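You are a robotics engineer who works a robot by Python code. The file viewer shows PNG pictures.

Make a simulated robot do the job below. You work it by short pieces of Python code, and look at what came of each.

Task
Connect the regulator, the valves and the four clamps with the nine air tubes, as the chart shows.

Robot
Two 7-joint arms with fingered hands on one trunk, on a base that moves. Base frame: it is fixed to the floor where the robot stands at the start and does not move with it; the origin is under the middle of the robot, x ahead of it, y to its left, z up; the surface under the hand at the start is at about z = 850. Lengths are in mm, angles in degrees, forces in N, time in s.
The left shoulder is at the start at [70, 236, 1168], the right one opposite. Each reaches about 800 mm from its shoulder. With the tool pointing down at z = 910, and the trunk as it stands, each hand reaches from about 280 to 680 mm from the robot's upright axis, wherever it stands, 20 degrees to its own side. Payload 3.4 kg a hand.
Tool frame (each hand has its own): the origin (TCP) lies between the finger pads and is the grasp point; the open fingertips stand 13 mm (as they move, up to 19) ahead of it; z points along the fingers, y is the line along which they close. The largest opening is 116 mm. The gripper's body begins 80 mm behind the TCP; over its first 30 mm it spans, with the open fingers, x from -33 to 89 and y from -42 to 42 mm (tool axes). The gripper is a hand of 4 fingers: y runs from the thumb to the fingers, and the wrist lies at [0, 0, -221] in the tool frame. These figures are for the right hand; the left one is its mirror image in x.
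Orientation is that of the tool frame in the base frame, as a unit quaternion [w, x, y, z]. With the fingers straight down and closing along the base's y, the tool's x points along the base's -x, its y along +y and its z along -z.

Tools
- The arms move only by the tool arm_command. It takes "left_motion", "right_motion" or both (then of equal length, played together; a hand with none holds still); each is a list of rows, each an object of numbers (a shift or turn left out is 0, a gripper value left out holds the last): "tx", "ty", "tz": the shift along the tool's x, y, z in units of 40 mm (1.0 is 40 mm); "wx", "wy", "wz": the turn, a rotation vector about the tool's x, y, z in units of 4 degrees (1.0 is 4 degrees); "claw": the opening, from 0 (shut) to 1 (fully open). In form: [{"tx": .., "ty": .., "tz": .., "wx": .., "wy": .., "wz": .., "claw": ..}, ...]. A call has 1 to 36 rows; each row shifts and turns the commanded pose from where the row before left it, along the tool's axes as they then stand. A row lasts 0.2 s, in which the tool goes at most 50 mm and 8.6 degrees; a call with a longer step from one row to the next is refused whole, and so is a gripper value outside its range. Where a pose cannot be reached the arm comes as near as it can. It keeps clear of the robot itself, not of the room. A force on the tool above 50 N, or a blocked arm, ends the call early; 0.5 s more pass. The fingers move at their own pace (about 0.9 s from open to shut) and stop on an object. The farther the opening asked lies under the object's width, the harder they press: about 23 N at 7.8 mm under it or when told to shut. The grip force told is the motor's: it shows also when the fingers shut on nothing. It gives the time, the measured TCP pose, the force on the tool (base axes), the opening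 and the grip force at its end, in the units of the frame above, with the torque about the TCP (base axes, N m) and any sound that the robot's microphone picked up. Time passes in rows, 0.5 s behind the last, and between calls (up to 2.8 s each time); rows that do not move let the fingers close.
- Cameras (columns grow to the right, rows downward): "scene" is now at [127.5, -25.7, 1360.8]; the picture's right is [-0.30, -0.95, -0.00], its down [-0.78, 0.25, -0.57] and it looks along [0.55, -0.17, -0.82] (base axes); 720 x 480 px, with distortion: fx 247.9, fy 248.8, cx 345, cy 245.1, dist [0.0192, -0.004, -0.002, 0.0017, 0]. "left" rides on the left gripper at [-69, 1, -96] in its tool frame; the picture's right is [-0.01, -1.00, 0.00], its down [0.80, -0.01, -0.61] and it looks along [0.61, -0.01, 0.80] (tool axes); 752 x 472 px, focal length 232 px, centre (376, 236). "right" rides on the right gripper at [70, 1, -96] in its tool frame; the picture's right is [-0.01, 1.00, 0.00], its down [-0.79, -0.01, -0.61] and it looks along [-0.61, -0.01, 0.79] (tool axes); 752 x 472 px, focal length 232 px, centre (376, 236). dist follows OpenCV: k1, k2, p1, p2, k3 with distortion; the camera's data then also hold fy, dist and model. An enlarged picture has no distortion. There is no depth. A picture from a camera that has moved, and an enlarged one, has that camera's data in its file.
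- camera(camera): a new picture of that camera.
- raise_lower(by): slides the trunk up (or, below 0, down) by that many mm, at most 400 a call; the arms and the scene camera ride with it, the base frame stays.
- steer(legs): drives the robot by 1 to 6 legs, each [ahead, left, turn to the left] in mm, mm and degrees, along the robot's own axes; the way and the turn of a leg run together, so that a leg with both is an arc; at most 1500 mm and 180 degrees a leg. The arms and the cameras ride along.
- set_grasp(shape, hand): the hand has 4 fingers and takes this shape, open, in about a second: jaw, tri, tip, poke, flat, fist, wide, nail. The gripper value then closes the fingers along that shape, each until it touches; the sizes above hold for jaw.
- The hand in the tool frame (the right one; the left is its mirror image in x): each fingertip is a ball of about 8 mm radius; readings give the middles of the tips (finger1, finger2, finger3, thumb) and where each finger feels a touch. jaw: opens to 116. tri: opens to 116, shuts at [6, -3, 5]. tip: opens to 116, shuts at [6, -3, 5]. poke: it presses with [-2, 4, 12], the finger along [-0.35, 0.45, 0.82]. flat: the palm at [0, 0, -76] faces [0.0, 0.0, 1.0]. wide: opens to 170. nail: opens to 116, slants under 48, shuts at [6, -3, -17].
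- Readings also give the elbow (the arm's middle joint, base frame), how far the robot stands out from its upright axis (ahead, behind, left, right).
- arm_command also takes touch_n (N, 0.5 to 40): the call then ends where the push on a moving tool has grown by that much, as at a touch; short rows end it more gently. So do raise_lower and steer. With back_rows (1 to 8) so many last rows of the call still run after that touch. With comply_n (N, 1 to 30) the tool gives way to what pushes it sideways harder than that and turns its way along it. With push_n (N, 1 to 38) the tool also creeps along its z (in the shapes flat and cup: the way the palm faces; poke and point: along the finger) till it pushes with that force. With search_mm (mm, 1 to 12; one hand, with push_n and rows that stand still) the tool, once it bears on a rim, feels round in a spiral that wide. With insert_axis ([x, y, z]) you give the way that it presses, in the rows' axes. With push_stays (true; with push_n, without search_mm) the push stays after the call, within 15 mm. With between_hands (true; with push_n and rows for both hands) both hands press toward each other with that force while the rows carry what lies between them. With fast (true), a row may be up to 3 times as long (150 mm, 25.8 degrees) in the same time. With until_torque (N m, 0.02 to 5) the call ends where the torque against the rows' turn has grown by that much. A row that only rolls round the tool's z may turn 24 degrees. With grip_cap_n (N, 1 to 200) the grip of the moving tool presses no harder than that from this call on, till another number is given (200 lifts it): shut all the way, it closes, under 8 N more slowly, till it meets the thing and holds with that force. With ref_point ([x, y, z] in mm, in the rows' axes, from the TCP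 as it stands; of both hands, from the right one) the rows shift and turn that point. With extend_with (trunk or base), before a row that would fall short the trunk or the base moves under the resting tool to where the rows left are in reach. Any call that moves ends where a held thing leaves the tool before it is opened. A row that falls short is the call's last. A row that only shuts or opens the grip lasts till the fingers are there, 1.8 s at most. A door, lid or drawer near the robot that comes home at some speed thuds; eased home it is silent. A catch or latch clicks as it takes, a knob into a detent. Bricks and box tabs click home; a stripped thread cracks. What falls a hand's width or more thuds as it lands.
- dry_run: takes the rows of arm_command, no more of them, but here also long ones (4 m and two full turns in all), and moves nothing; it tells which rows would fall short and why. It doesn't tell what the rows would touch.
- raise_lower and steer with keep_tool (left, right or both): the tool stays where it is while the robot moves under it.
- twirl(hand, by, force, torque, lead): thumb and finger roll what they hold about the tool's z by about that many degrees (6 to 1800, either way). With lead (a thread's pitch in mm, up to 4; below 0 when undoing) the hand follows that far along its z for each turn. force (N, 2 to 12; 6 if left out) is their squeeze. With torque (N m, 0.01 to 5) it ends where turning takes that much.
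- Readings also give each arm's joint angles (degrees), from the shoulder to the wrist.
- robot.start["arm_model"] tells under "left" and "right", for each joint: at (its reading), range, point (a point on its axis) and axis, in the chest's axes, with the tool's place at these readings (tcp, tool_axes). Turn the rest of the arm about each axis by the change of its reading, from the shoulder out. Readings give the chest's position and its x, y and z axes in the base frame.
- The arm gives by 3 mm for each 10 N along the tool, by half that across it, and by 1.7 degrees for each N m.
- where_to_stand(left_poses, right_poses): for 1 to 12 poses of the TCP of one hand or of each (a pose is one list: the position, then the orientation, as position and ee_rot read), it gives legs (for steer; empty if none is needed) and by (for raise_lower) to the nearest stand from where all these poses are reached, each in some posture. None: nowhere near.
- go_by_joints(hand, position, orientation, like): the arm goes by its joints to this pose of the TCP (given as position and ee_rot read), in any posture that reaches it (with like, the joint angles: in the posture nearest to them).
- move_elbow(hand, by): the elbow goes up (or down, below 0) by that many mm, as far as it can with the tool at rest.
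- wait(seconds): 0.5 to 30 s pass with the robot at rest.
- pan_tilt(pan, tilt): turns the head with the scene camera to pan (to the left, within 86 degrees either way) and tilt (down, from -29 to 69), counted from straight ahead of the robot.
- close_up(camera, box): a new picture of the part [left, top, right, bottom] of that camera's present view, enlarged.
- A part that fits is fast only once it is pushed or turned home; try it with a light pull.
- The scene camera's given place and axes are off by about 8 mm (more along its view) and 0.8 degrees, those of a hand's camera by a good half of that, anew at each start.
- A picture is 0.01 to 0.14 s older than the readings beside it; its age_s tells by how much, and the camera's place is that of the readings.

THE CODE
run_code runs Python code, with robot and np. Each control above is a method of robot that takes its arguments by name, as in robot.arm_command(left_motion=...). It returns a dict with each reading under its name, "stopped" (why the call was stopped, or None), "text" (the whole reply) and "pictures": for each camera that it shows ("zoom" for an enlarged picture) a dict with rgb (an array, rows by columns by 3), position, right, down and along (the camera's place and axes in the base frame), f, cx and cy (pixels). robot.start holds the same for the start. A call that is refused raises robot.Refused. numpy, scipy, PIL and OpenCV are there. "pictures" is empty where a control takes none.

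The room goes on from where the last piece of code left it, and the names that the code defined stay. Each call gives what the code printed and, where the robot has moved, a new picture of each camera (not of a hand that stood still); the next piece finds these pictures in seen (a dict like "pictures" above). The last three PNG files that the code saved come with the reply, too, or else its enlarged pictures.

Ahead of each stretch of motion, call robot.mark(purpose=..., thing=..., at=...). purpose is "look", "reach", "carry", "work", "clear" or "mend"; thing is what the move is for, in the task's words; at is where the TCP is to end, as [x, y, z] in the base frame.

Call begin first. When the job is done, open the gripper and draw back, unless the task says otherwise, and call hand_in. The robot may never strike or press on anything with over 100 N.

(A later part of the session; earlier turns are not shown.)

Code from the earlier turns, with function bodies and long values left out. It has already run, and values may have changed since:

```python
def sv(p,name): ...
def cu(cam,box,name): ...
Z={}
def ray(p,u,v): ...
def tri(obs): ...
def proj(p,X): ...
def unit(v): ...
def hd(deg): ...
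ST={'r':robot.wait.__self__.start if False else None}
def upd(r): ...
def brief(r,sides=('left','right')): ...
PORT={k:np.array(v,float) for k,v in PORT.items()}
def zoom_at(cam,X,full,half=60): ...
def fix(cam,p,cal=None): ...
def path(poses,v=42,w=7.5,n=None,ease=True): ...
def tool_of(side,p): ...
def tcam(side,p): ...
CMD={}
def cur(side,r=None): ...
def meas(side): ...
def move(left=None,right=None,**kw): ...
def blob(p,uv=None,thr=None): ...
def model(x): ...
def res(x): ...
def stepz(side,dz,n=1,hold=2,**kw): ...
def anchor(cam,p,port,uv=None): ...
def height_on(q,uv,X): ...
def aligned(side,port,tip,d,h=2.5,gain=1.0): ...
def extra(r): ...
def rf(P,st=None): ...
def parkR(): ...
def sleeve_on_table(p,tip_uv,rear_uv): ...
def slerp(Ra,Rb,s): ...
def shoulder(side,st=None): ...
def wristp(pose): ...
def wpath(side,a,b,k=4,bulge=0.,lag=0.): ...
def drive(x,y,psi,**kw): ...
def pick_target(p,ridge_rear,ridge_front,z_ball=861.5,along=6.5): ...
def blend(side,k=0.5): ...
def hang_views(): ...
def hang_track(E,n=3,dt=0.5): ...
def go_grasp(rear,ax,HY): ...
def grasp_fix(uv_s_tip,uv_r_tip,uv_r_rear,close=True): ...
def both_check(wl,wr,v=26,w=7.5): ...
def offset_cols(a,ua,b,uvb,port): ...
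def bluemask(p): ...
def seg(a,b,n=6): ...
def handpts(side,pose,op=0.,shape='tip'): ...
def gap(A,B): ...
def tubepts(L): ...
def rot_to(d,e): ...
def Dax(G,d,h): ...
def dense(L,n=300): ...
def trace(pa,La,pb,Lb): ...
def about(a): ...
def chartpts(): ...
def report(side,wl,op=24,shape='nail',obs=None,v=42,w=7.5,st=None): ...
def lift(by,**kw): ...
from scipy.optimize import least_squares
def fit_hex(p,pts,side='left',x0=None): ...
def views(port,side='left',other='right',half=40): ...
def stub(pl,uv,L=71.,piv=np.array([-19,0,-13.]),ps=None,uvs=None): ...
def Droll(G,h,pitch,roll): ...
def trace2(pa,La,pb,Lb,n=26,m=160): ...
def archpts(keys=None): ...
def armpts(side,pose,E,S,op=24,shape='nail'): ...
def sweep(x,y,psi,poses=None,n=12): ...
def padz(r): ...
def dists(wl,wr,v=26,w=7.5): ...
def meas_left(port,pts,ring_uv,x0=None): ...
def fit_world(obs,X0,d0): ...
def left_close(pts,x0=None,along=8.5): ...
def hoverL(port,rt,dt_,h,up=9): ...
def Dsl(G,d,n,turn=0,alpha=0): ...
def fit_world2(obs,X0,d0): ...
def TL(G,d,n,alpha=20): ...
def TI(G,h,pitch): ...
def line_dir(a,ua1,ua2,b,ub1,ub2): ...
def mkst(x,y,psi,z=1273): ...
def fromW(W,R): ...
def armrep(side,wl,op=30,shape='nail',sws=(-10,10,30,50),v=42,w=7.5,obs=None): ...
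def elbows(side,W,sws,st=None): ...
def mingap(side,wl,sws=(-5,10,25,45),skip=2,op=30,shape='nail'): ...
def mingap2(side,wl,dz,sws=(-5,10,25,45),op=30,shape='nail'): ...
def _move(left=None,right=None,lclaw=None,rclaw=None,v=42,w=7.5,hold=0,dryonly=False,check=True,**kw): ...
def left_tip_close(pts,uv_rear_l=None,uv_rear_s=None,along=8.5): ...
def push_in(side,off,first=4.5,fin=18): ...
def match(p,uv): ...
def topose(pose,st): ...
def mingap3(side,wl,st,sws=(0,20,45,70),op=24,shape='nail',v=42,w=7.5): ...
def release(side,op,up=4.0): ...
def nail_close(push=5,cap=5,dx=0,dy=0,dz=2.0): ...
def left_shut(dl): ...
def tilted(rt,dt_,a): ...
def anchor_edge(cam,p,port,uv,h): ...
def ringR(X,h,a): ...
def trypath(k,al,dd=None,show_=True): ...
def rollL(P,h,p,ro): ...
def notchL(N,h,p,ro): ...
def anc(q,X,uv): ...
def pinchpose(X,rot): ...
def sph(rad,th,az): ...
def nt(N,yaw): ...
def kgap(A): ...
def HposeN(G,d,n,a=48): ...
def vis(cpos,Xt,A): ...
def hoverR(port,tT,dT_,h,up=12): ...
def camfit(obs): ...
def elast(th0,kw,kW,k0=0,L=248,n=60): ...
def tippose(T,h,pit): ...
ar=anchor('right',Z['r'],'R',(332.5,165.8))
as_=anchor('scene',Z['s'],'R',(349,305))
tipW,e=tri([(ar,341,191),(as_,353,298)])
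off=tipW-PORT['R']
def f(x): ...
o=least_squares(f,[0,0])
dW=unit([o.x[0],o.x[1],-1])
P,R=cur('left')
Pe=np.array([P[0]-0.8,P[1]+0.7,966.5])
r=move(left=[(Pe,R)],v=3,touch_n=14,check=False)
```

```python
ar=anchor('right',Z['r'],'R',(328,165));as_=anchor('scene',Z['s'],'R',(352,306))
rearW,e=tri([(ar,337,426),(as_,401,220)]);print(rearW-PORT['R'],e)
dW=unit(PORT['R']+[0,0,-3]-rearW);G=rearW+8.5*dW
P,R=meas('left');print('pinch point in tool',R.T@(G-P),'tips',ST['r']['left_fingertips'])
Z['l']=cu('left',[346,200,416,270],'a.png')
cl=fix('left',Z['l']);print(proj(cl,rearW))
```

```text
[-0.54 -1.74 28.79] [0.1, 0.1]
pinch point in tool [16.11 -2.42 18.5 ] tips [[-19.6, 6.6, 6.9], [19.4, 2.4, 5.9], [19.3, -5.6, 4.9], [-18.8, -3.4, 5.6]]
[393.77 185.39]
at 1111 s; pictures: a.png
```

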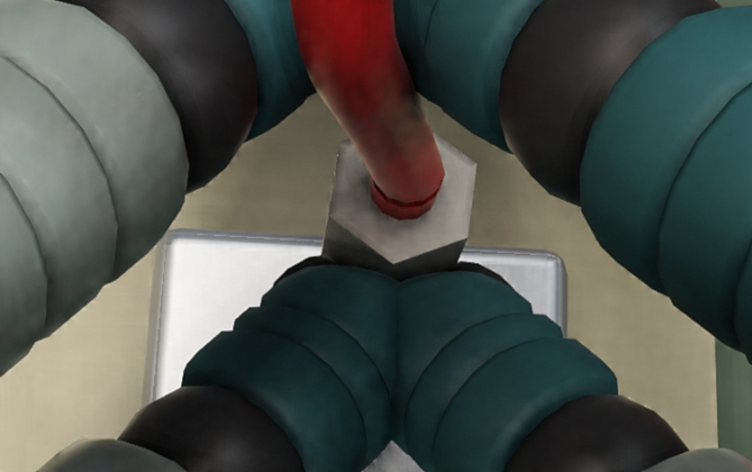

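```python
CMD['left']=cur('left')
Pm,Rm=meas('left');Pc,Rc_=cur('left');print('cmd-meas',Pc-Pm)
dl=np.array([-2.0,-2.4,12.8]);Pt=Pm+Rm@dl
print('knob',kgap(handpts('left',(Pt,Rm),24)),kgap(handpts('left',(Pt-[0,0,12],Rm),12)),kgap(handpts('left',(Pm,Rm),24)))
v=Rc_.T@(Pt-Pc)/40
robot.mark(purpose='mend',thing='red tube half in port R',at=[float(x) for x in Pt.round()])
u=Rc_.T@(Pm-Pc)/40
rows=[{"claw":24/116,"tx":float(u[0]),"ty":float(u[1]),"tz":float(u[2])},{"tz":0.0}]+[{"tx":float((v-u)[0]/2),"ty":float((v-u)[1]/2),"tz":float((v-u)[2]/2)}]*2
r=upd(robot.arm_command(left_motion=rows));CMD['left']=(Pt,Rc_);brief(r)
Z['l']=cu('left',[346,220,416,290],'a.png')
Z['r']=cu('right',[430,150,480,205],'b.png')
```

```text
cmd-meas [-1.36 -0.23 -2.4 ]
knob 17.383802851616796 12.55956365268343 12.32310817729472
t 1112.1 stopped: None | base [-104.6, 382.0, 9.8] chest z 1272.2
  left [368.0, 406.7, 965.2] F [-0.7, 0.8, 0.8] w 25.6 gf 0.1 q [ 51.  22. -63.  73. 107. -67.  16.] E [ 122.  736. 1119.]
  right [284.5, 353.7, 995.5] F [0.1, -0.6, 1.2] w 24.4 gf 0.0 q [  72.   30. -105.  137.   23. -109.   31.] E [ 256.   88. 1189.]
  > left joints allow a turn about the tool's z of: [190.0, -160.0]
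  > stops so far: 1, the hardest at 51 N
at 1112 s; pictures: scene, left, a.png, b.png
```

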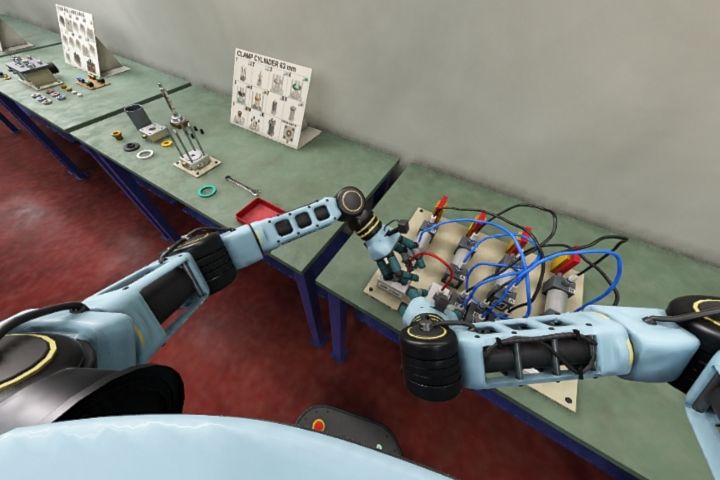

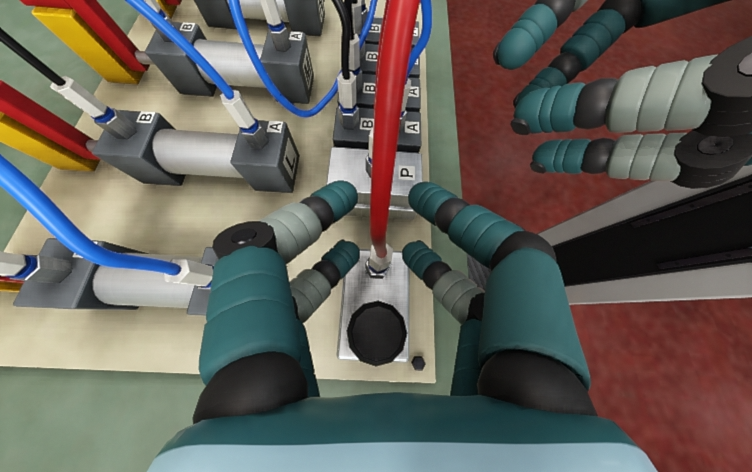

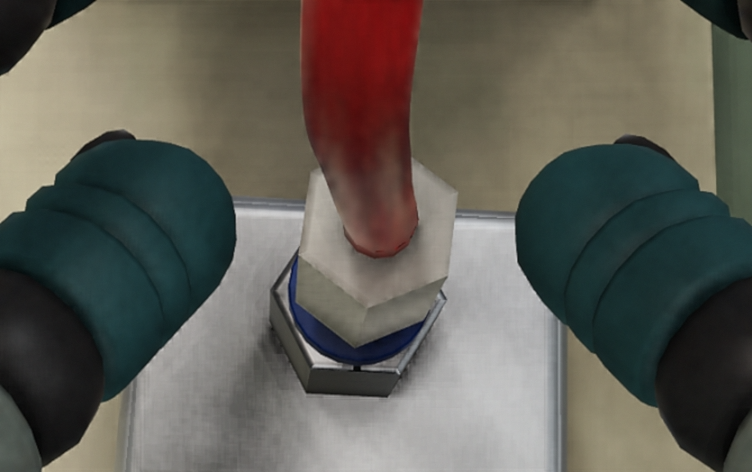

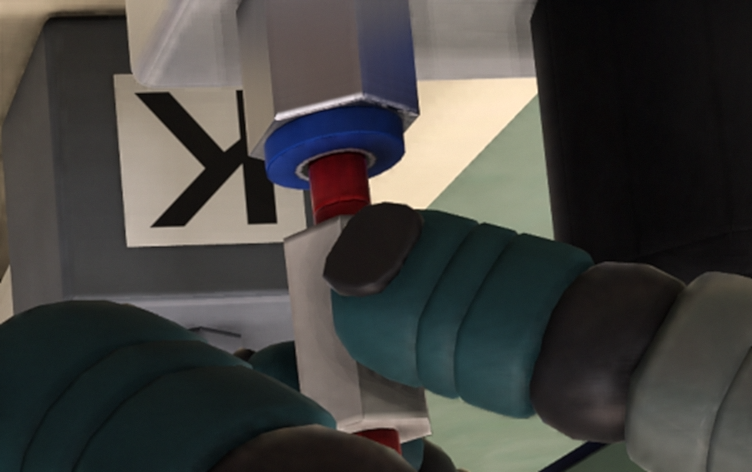

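```python
pts=[(0,0,367,307),(0,1,448,276),(0,2,458,192),(0,5,298,256),(0,4,310,175),(22,0,356,348),(22,1,425,319),(22,5,295,301)]
rt,dt_=fit_hex(Z['l'],pts,x0=[11,0,-2,0,-34,0]);q=rt+8.5*dt_;print(q)
P,R=tool_of('left',Z['l']);cl=fix('left',Z['l']);ar=anchor('right',Z['r'],'R',(334,164))
rearW,e=tri([(cl,*proj(cl,P+R@rt)),(ar,367,432)]);print(rearW-PORT['R'],e,R.T@(rearW-P),R@dt_)
```

```text
rear [12.7 -0.2 -1.9] tip [43.3  0.5 20.2] tip fwd tilt 35.8 side tilt 1.2 rms 1.0
[19.62 -0.07  3.08]
[ 0.66  0.98 29.5 ] [0.01, 0.01] [13.16 -0.27 -1.43] [-0.01 -0.03 -1.  ]
at 1112 s; pictures: none, as the robot has not moved
```

```python
CMD['left']=meas('left') if False else CMD['left']
r=upd(robot.arm_command(left_motion=[{"claw":0.0},{"tz":0}],grip_cap_n=7));t=r.get('left_touch');print(r['left_grip_force'],t)
if t and t[1] and t[2] and abs(t[1][2]-4.5)<3.2 and abs(t[2][2]-4.5)<3.2:
    r=upd(robot.arm_command(left_motion=[{"claw":0.0},{"tz":0}],grip_cap_n=200));t=r.get('left_touch');print(r['left_grip_force'],t,r['left_position'],r['left_ft_force'])
    if t and t[1] and t[2]:
        P,R=cur('left');z0=r['left_position'][2]
        robot.mark(purpose='work',thing='red tube into regulator port R',at=[float(x) for x in (P-[0,0,6]).round()])
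        Pe=np.array([P[0]-0.3,P[1]-0.5,z0-6-9.5])
        r=move(left=[(Pe,R)],v=3,touch_n=18,check=False)
        print(r['stopped'],r['left_position'],r['left_ft_force'],r['left_grip_force'],r.get('left_touch'),[l for l in extra(r) if 'heard' in l])
Z['r']=cu('right',[430,150,480,205],'b.png')
Z['l']=cu('left',[346,220,416,290],'a.png')
```

```text
6.7 [None, [18.9, 6.6, 3.8], [20.3, -6.7, 2.0], None]
22.7 [None, [19.9, 7.2, 2.7], [20.1, -5.4, 3.0], None] [368.6, 406.7, 965.0] [0.0, -1.6, -0.2]
None [366.7, 406.4, 956.6] [1.8, -3.1, 15.1] 22.8 [None, [19.9, 7.2, 3.2], [19.3, -5.7, 2.0], None] ['heard: snap']
at 1116 s; pictures: scene, left, b.png, a.png
```

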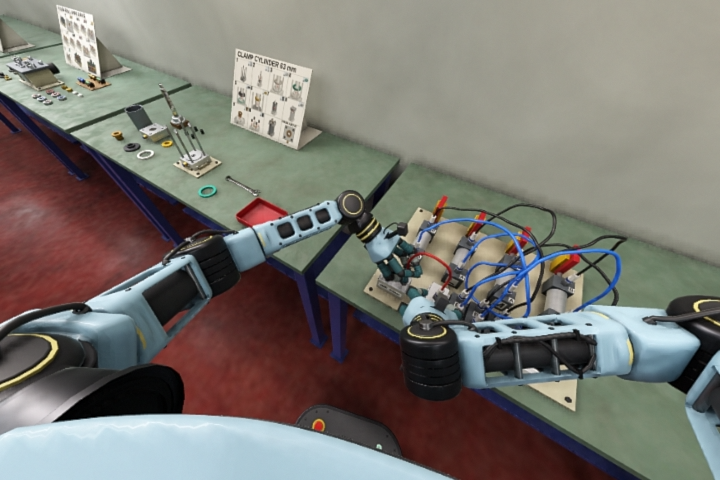

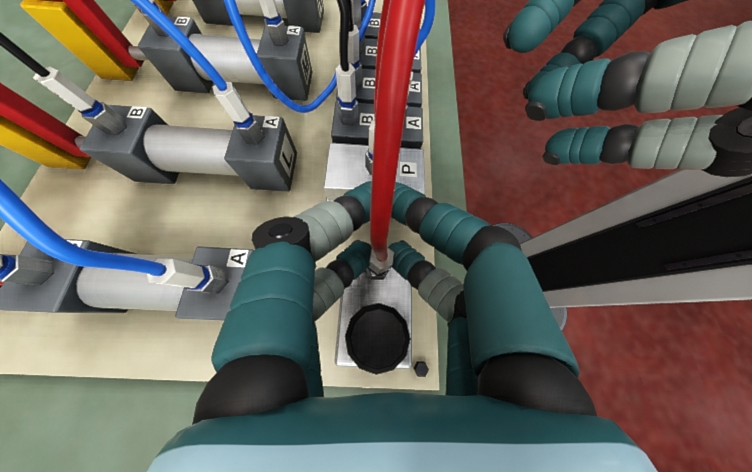

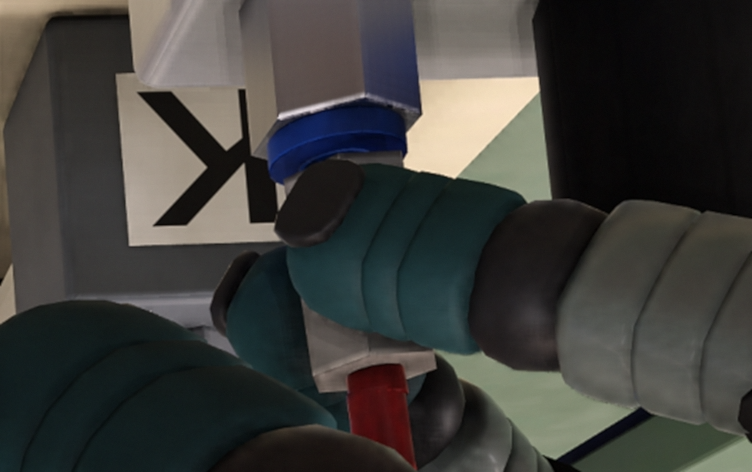

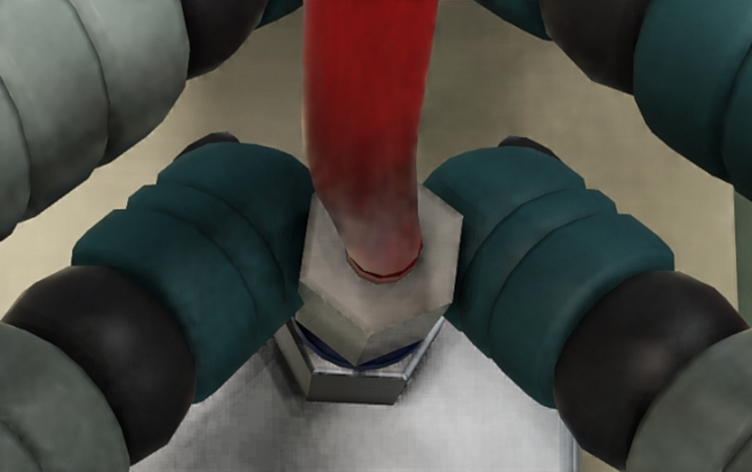

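```python
Pm,Rm=meas('left');P,R=cur('left');print(P-Pm)
P1=Pm+[0.8,0,1.5]
f_=unit(np.r_[Rm[:2,2],0])
wl=[(P1+[0,0,22]-7*f_,Rm),(P1+[0,0,52]-55*f_,Rm),TI([372,585,1075],-78,42)]
ps=path([(P1,Rm)]+wl,20,5)
print([(round(kgap(handpts('left',p,26))),round(gap(handpts('left',p,26 if i<5 else 116),archpts())),round(np.linalg.norm(wristp(p)-shoulder('left')))) for i,p in enumerate(ps)])
print(min(kgap(handpts('left',p,26)) for p in path([(P1,Rm)]+wl,4,2)))
```

```text
[ 0.31  2.14 -7.1 ]
[(20, 39, 505), (20, 40, 501), (22, 44, 496), (23, 54, 494), (28, 66, 494), (38, 43, 491), (50, 60, 480), (66, 79, 471), (82, 98, 462), (99, 118, 454), (116, 138, 447), (133, 158, 440), (151, 178, 434), (159, 187, 432)]
19.44479131705007
at 1116 s; pictures: none, as the robot has not moved
```

```python
robot.mark(purpose='clear',thing='red tube at port R',at=[float(x) for x in wl[-1][0].round()])
v=R.T@(P1-P)/40
r=upd(robot.arm_command(left_motion=[{"claw":26/116,"tx":float(v[0]),"ty":float(v[1]),"tz":float(v[2])},{"tz":0.0}]));CMD['left']=(P1,R)
r=move(left=wl,lclaw=[(0.55,116)],v=22,w=5);brief(r)
Z['r']=cu('right',[330,130,490,230],'a.png')
Z['s']=cu('scene',[370,220,490,320],'b.png')
```

```text
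t 1120.2 stopped: None | base [-104.6, 382.0, 9.8] chest z 1272.1
  left [376.1, 576.7, 1093.3] F [0.9, -0.3, 0.5] w 116.3 gf 0.0 q [ 58.  51. -54.  96. 109. -72.  37.] E [  59.  847. 1190.]
  right [284.5, 354.8, 994.7] F [-1.6, 0.4, 0.4] w 24.4 gf 0.0 q [  72.   30. -105.  137.   23. -109.   31.] E [ 255.   90. 1190.]
  > left joints allow a turn about the tool's z of: [210.0, -140.0]
  > stops so far: 1, the hardest at 51 N
at 1120 s; pictures: scene, left, a.png, b.png
```

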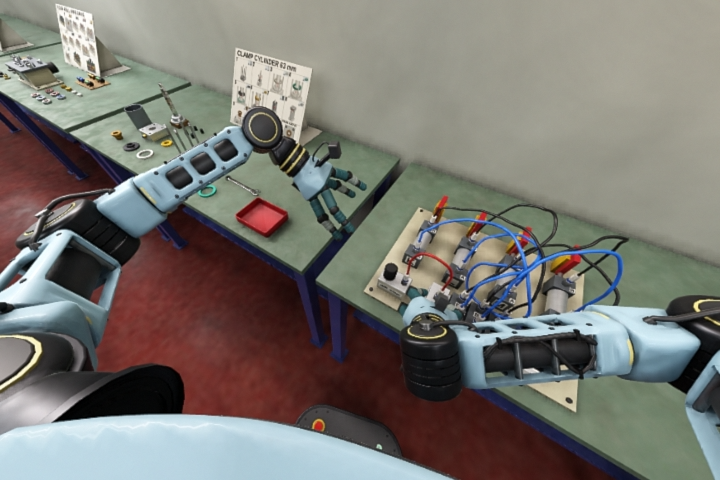

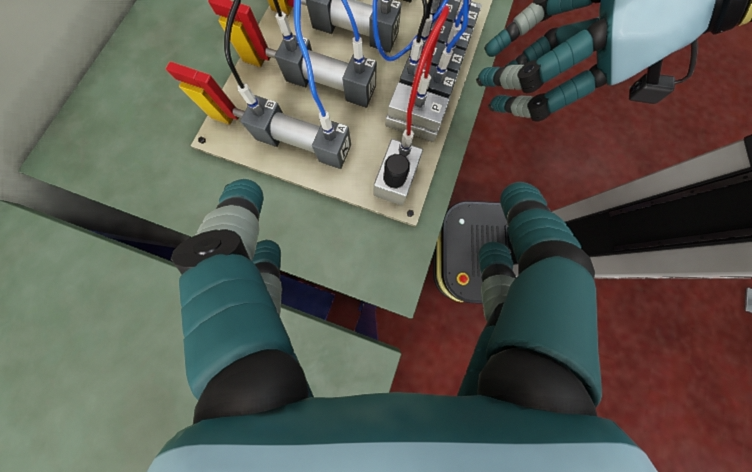

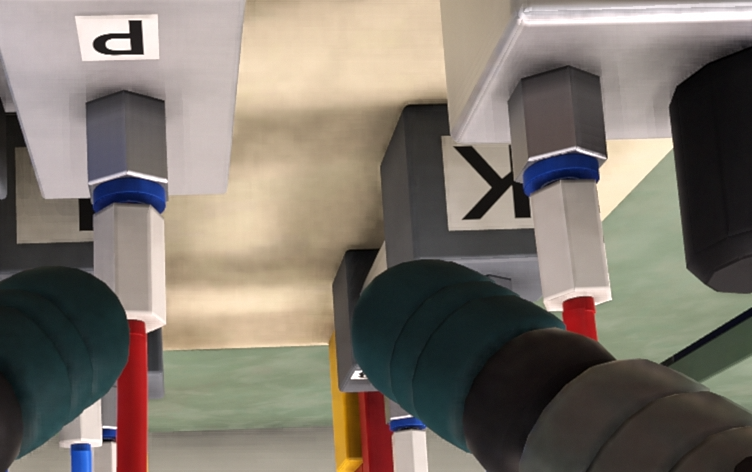

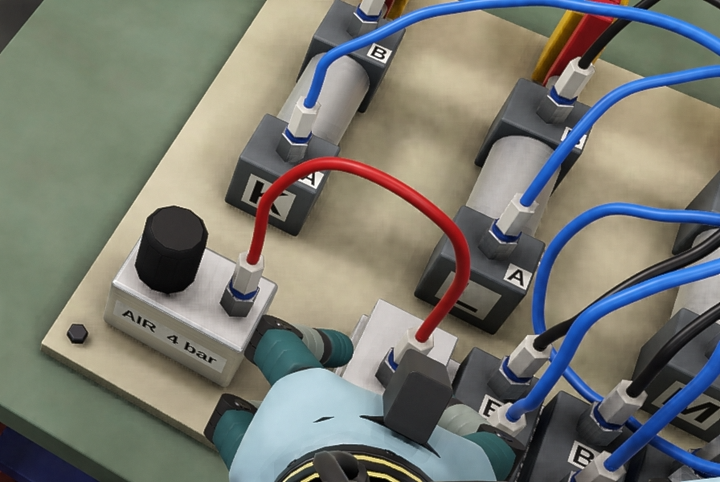

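```python
Z['r']=cu('right',[100,120,220,220],'a.png')
Z['r2']=cu('right',[210,120,330,220],'b.png')
Z['l']=cu('left',[220,0,460,160],'c.png')
```

```text
at 1120 s; pictures: a.png, b.png, c.png
```

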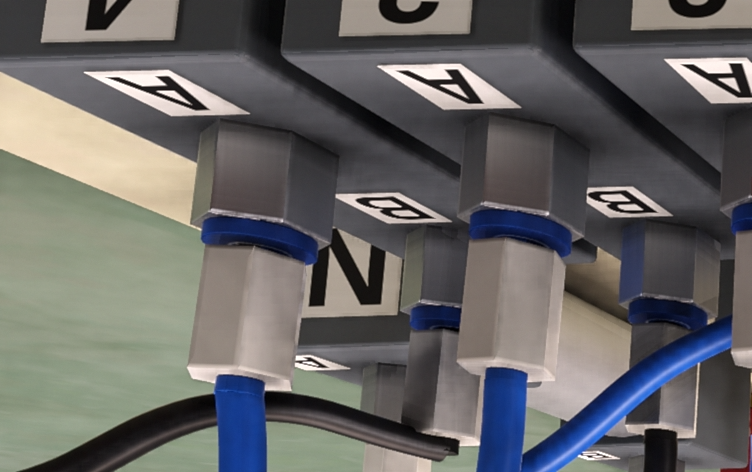

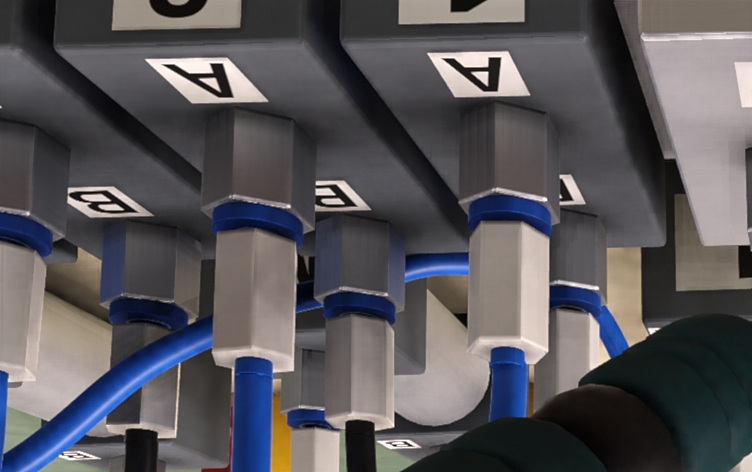

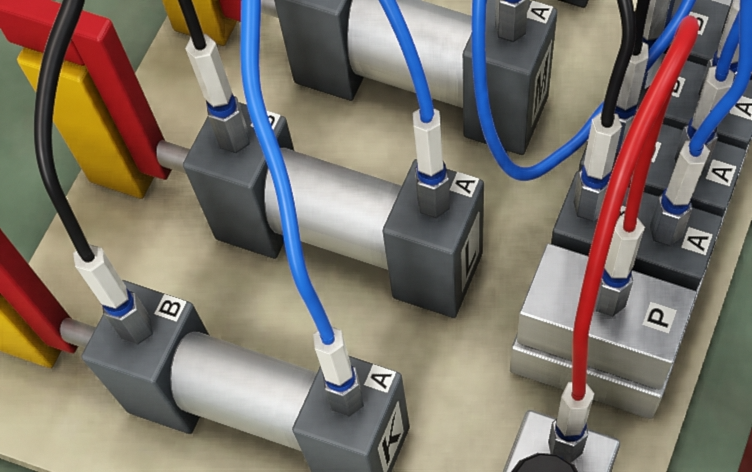

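```python
full=fix('scene',robot.camera(camera='scene')['pictures']['scene'])
print({k:proj(full,PORT[k]).round() for k in ('MA','MB','NA','NB')})
Z['s']=cu('scene',[490,235,590,325],'a.png')
Z['s2']=cu('scene',[470,190,650,330],'b.png')
fr=fix('right',robot.camera(camera='right')['pictures']['right']);print({k:proj(fr,PORT[k]).round() for k in ('MA','MB','NA','NB')})
Z['r']=cu('right',[130,170,270,260],'c.png')
```

```text
{'MA': array([510., 290.]), 'MB': array([518., 258.]), 'NA': array([567., 317.]), 'NB': array([571., 280.])}
{'MA': array([256., 209.]), 'MB': array([286., 225.]), 'NA': array([163., 212.]), 'NB': array([218., 227.])}
at 1120 s; pictures: a.png, b.png, c.png
```

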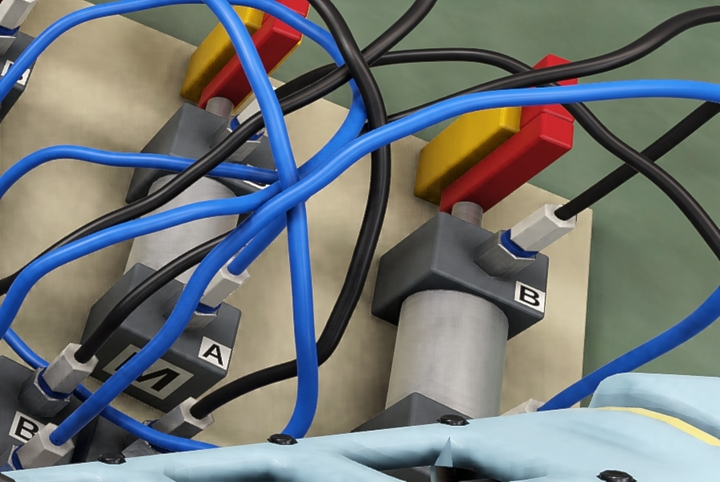

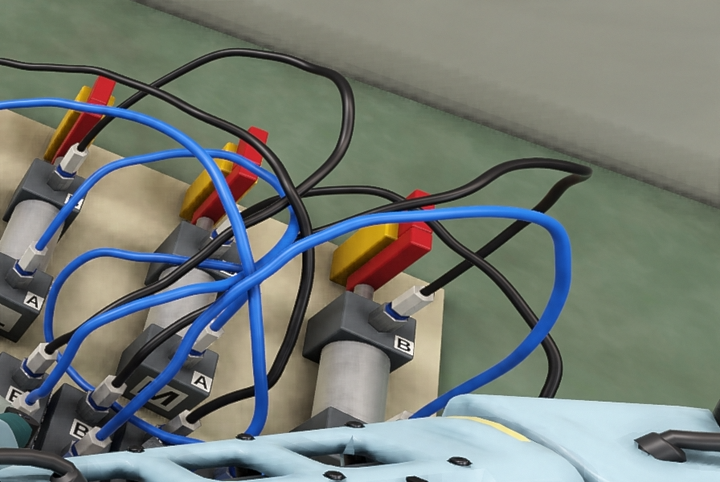

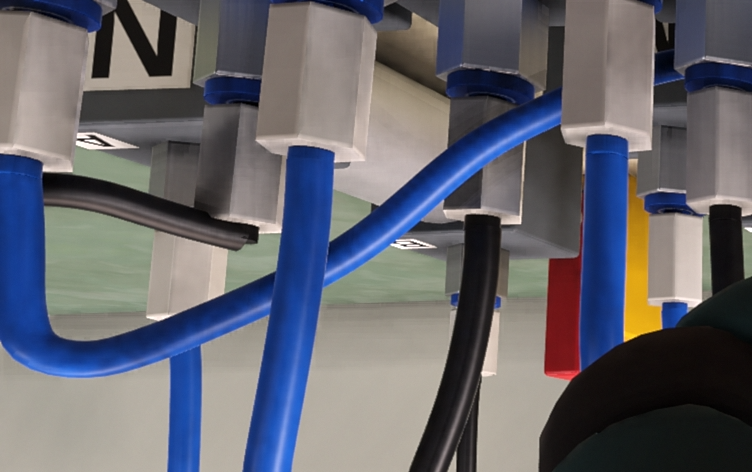

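```python
print(ST['r']['stands out'],ST['r']['robot x, y, heading'])
sl=robot.start['pictures']['left'];sr=robot.start['pictures']['right']
for uv in [(135,370),(110,280),(45,278),(150,340),(740,285),(700,390)]:
    o,d_=ray(sl,*uv);print(uv,(o+d_*(-o[2]/d_[2])).round() if d_[2]<0 else 'above')
sv(sr,'a.png')
fl=fix('left',seen['left'])
for X_ in ([-400,330,0],[-600,300,0],[-800,260,0],[-600,600,0],[-600,0,0],[-800,600,0]): print(X_,proj(fl,np.array(X_,float)).round())
sv(robot.camera(camera='left')['pictures']['left'],'l.png')
```

```text
[583.0, 263.0, 511.0, 412.0] [-104.6, 382.0, 9.8]
(135, 370) [-2650.  2994.     0.]
(110, 280) [-976. 2160.    0.]
(45, 278) [-958. 2673.    0.]
(150, 340) [-1919.  2383.     0.]
(740, 285) [ -971. -3011.     0.]
(700, 390) [-3163. -4575.     0.]
[-400, 330, 0] [527. 259.]
[-600, 300, 0] [566. 261.]
[-800, 260, 0] [604. 262.]
[-600, 600, 0] [562. 320.]
[-600, 0, 0] [569. 208.]
[-800, 600, 0] [601. 329.]
at 1120 s; pictures: a.png, l.png
```

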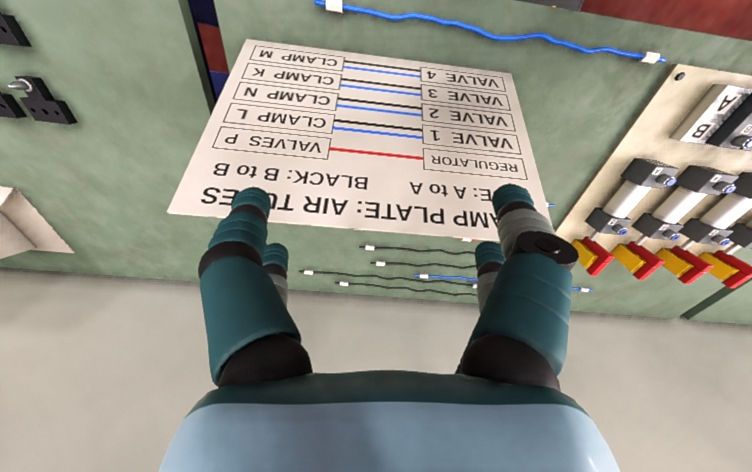

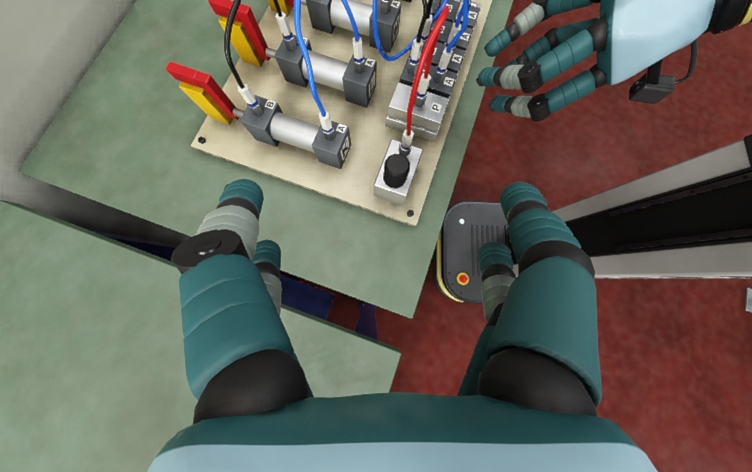

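```python
blend('right',0.9);P,R=cur('right')
b=np.array(ST['r']['robot x, y, heading']);back=-230*hd(b[2])
robot.mark(purpose='clear',thing='clamp plate with the nine air tubes',at=[float(x) for x in (P+back).round()])
r=upd(robot.steer(legs=[[-230,0,0]]));print(r['stopped'])
r=upd(robot.arm_command(right_motion=[{"claw":1.0}]));brief(r)
full=fix('scene',robot.camera(camera='scene')['pictures']['scene'])
print({k:proj(full,PORT[k]).round() for k in ('R','4A','MA','MB','NA','NB','KB')})
Z['s']=zoom_at('scene',np.array([450,220,960.]),full,half=120);sv(Z['s'],'a.png')
```

```text
None
t 1123.3 stopped: None | base [-329.1, 341.9, 10.0] chest z 1273.6
  left [146.8, 539.6, 1093.4] F [-0.3, -0.1, 0.1] w 116.3 gf 0.0 q [ 58.  51. -54.  96. 109. -72.  37.] E [-170.  809. 1185.]
  right [57.4, 315.7, 994.5] F [-0.6, -1.0, -0.1] w 116.3 gf 0.1 q [  72.   30. -105.  137.   23. -109.   31.] E [  29.   52. 1190.]
  > right joints allow a turn about the tool's z of: [220.0, -250.0]
  > stops so far: 1, the hardest at 51 N
{'R': array([415., 216.]), '4A': array([509., 258.]), 'MA': array([501., 223.]), 'MB': array([509., 201.]), 'NA': array([546., 240.]), 'NB': array([551., 216.]), 'KB': array([436., 175.])}
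at 1123 s; pictures: scene, right, left, a.png
```

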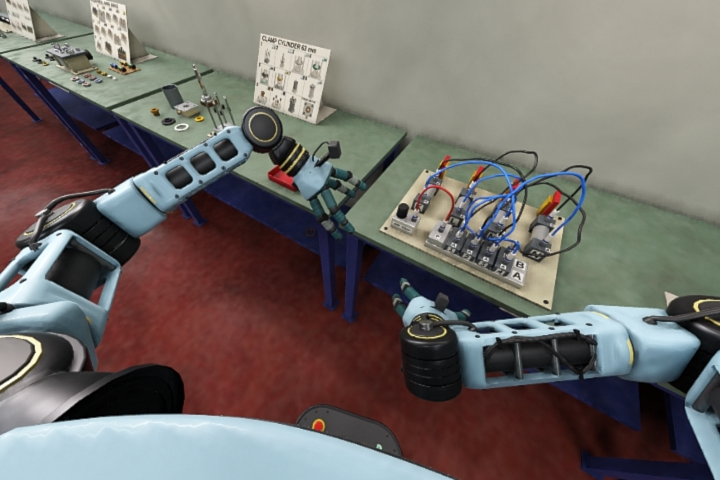

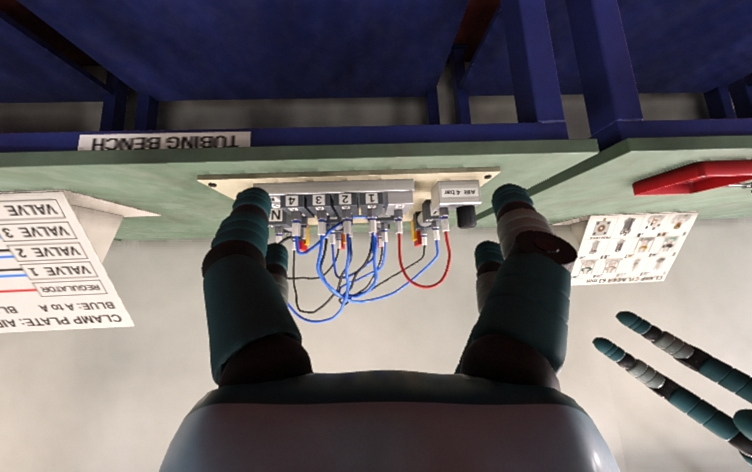

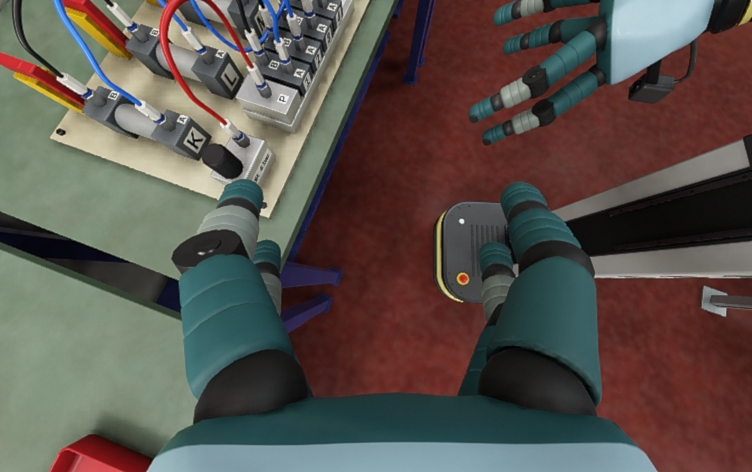

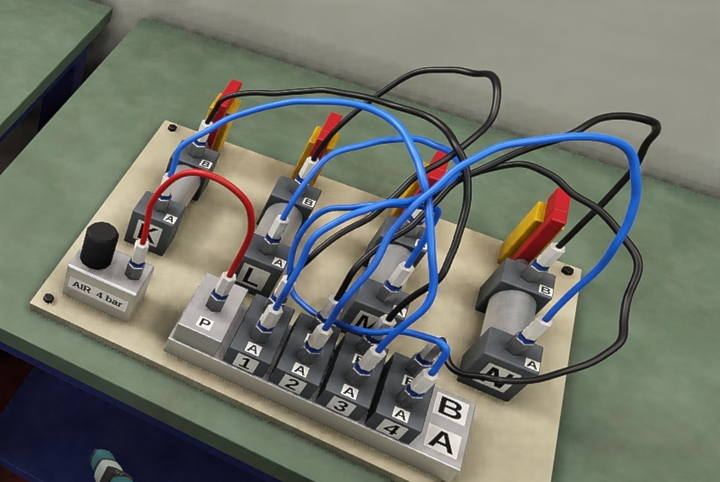

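```python
Z['s']=cu('scene',[520,200,580,255],'a.png')
Z['s2']=cu('scene',[480,185,535,235],'b.png')
Z['r']=cu('right',[265,205,395,300],'c.png')
```

```text
at 1123 s; pictures: a.png, b.png, c.png
```

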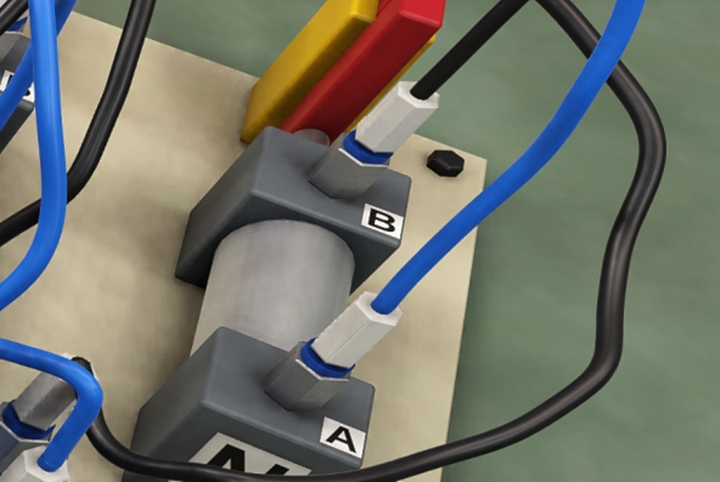

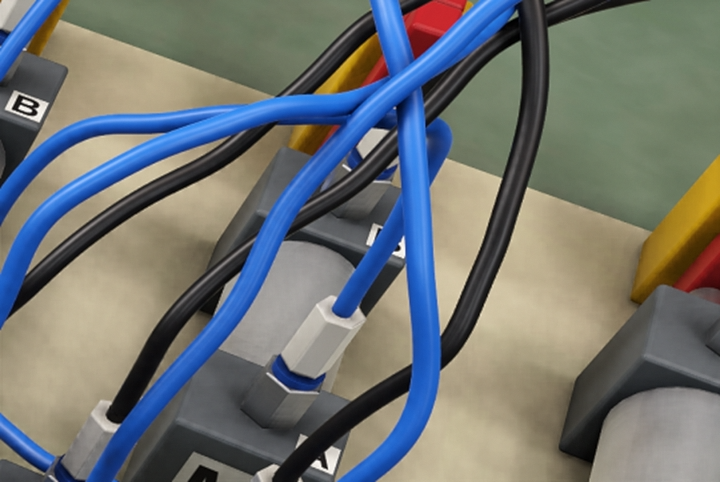

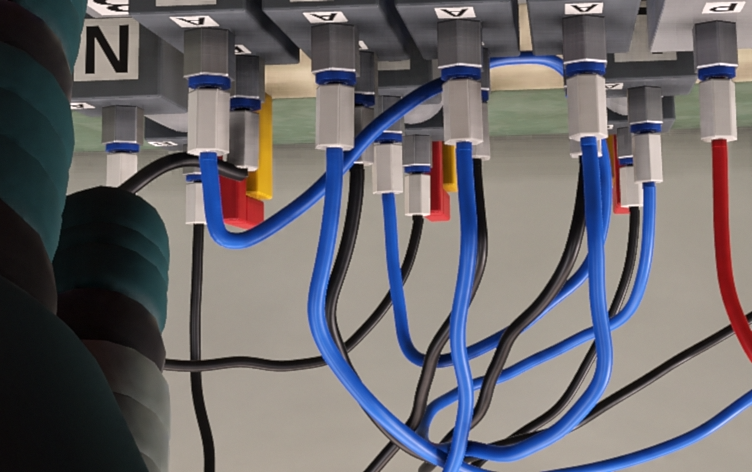

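Request:
hand_in()

```text
Handed in.
```

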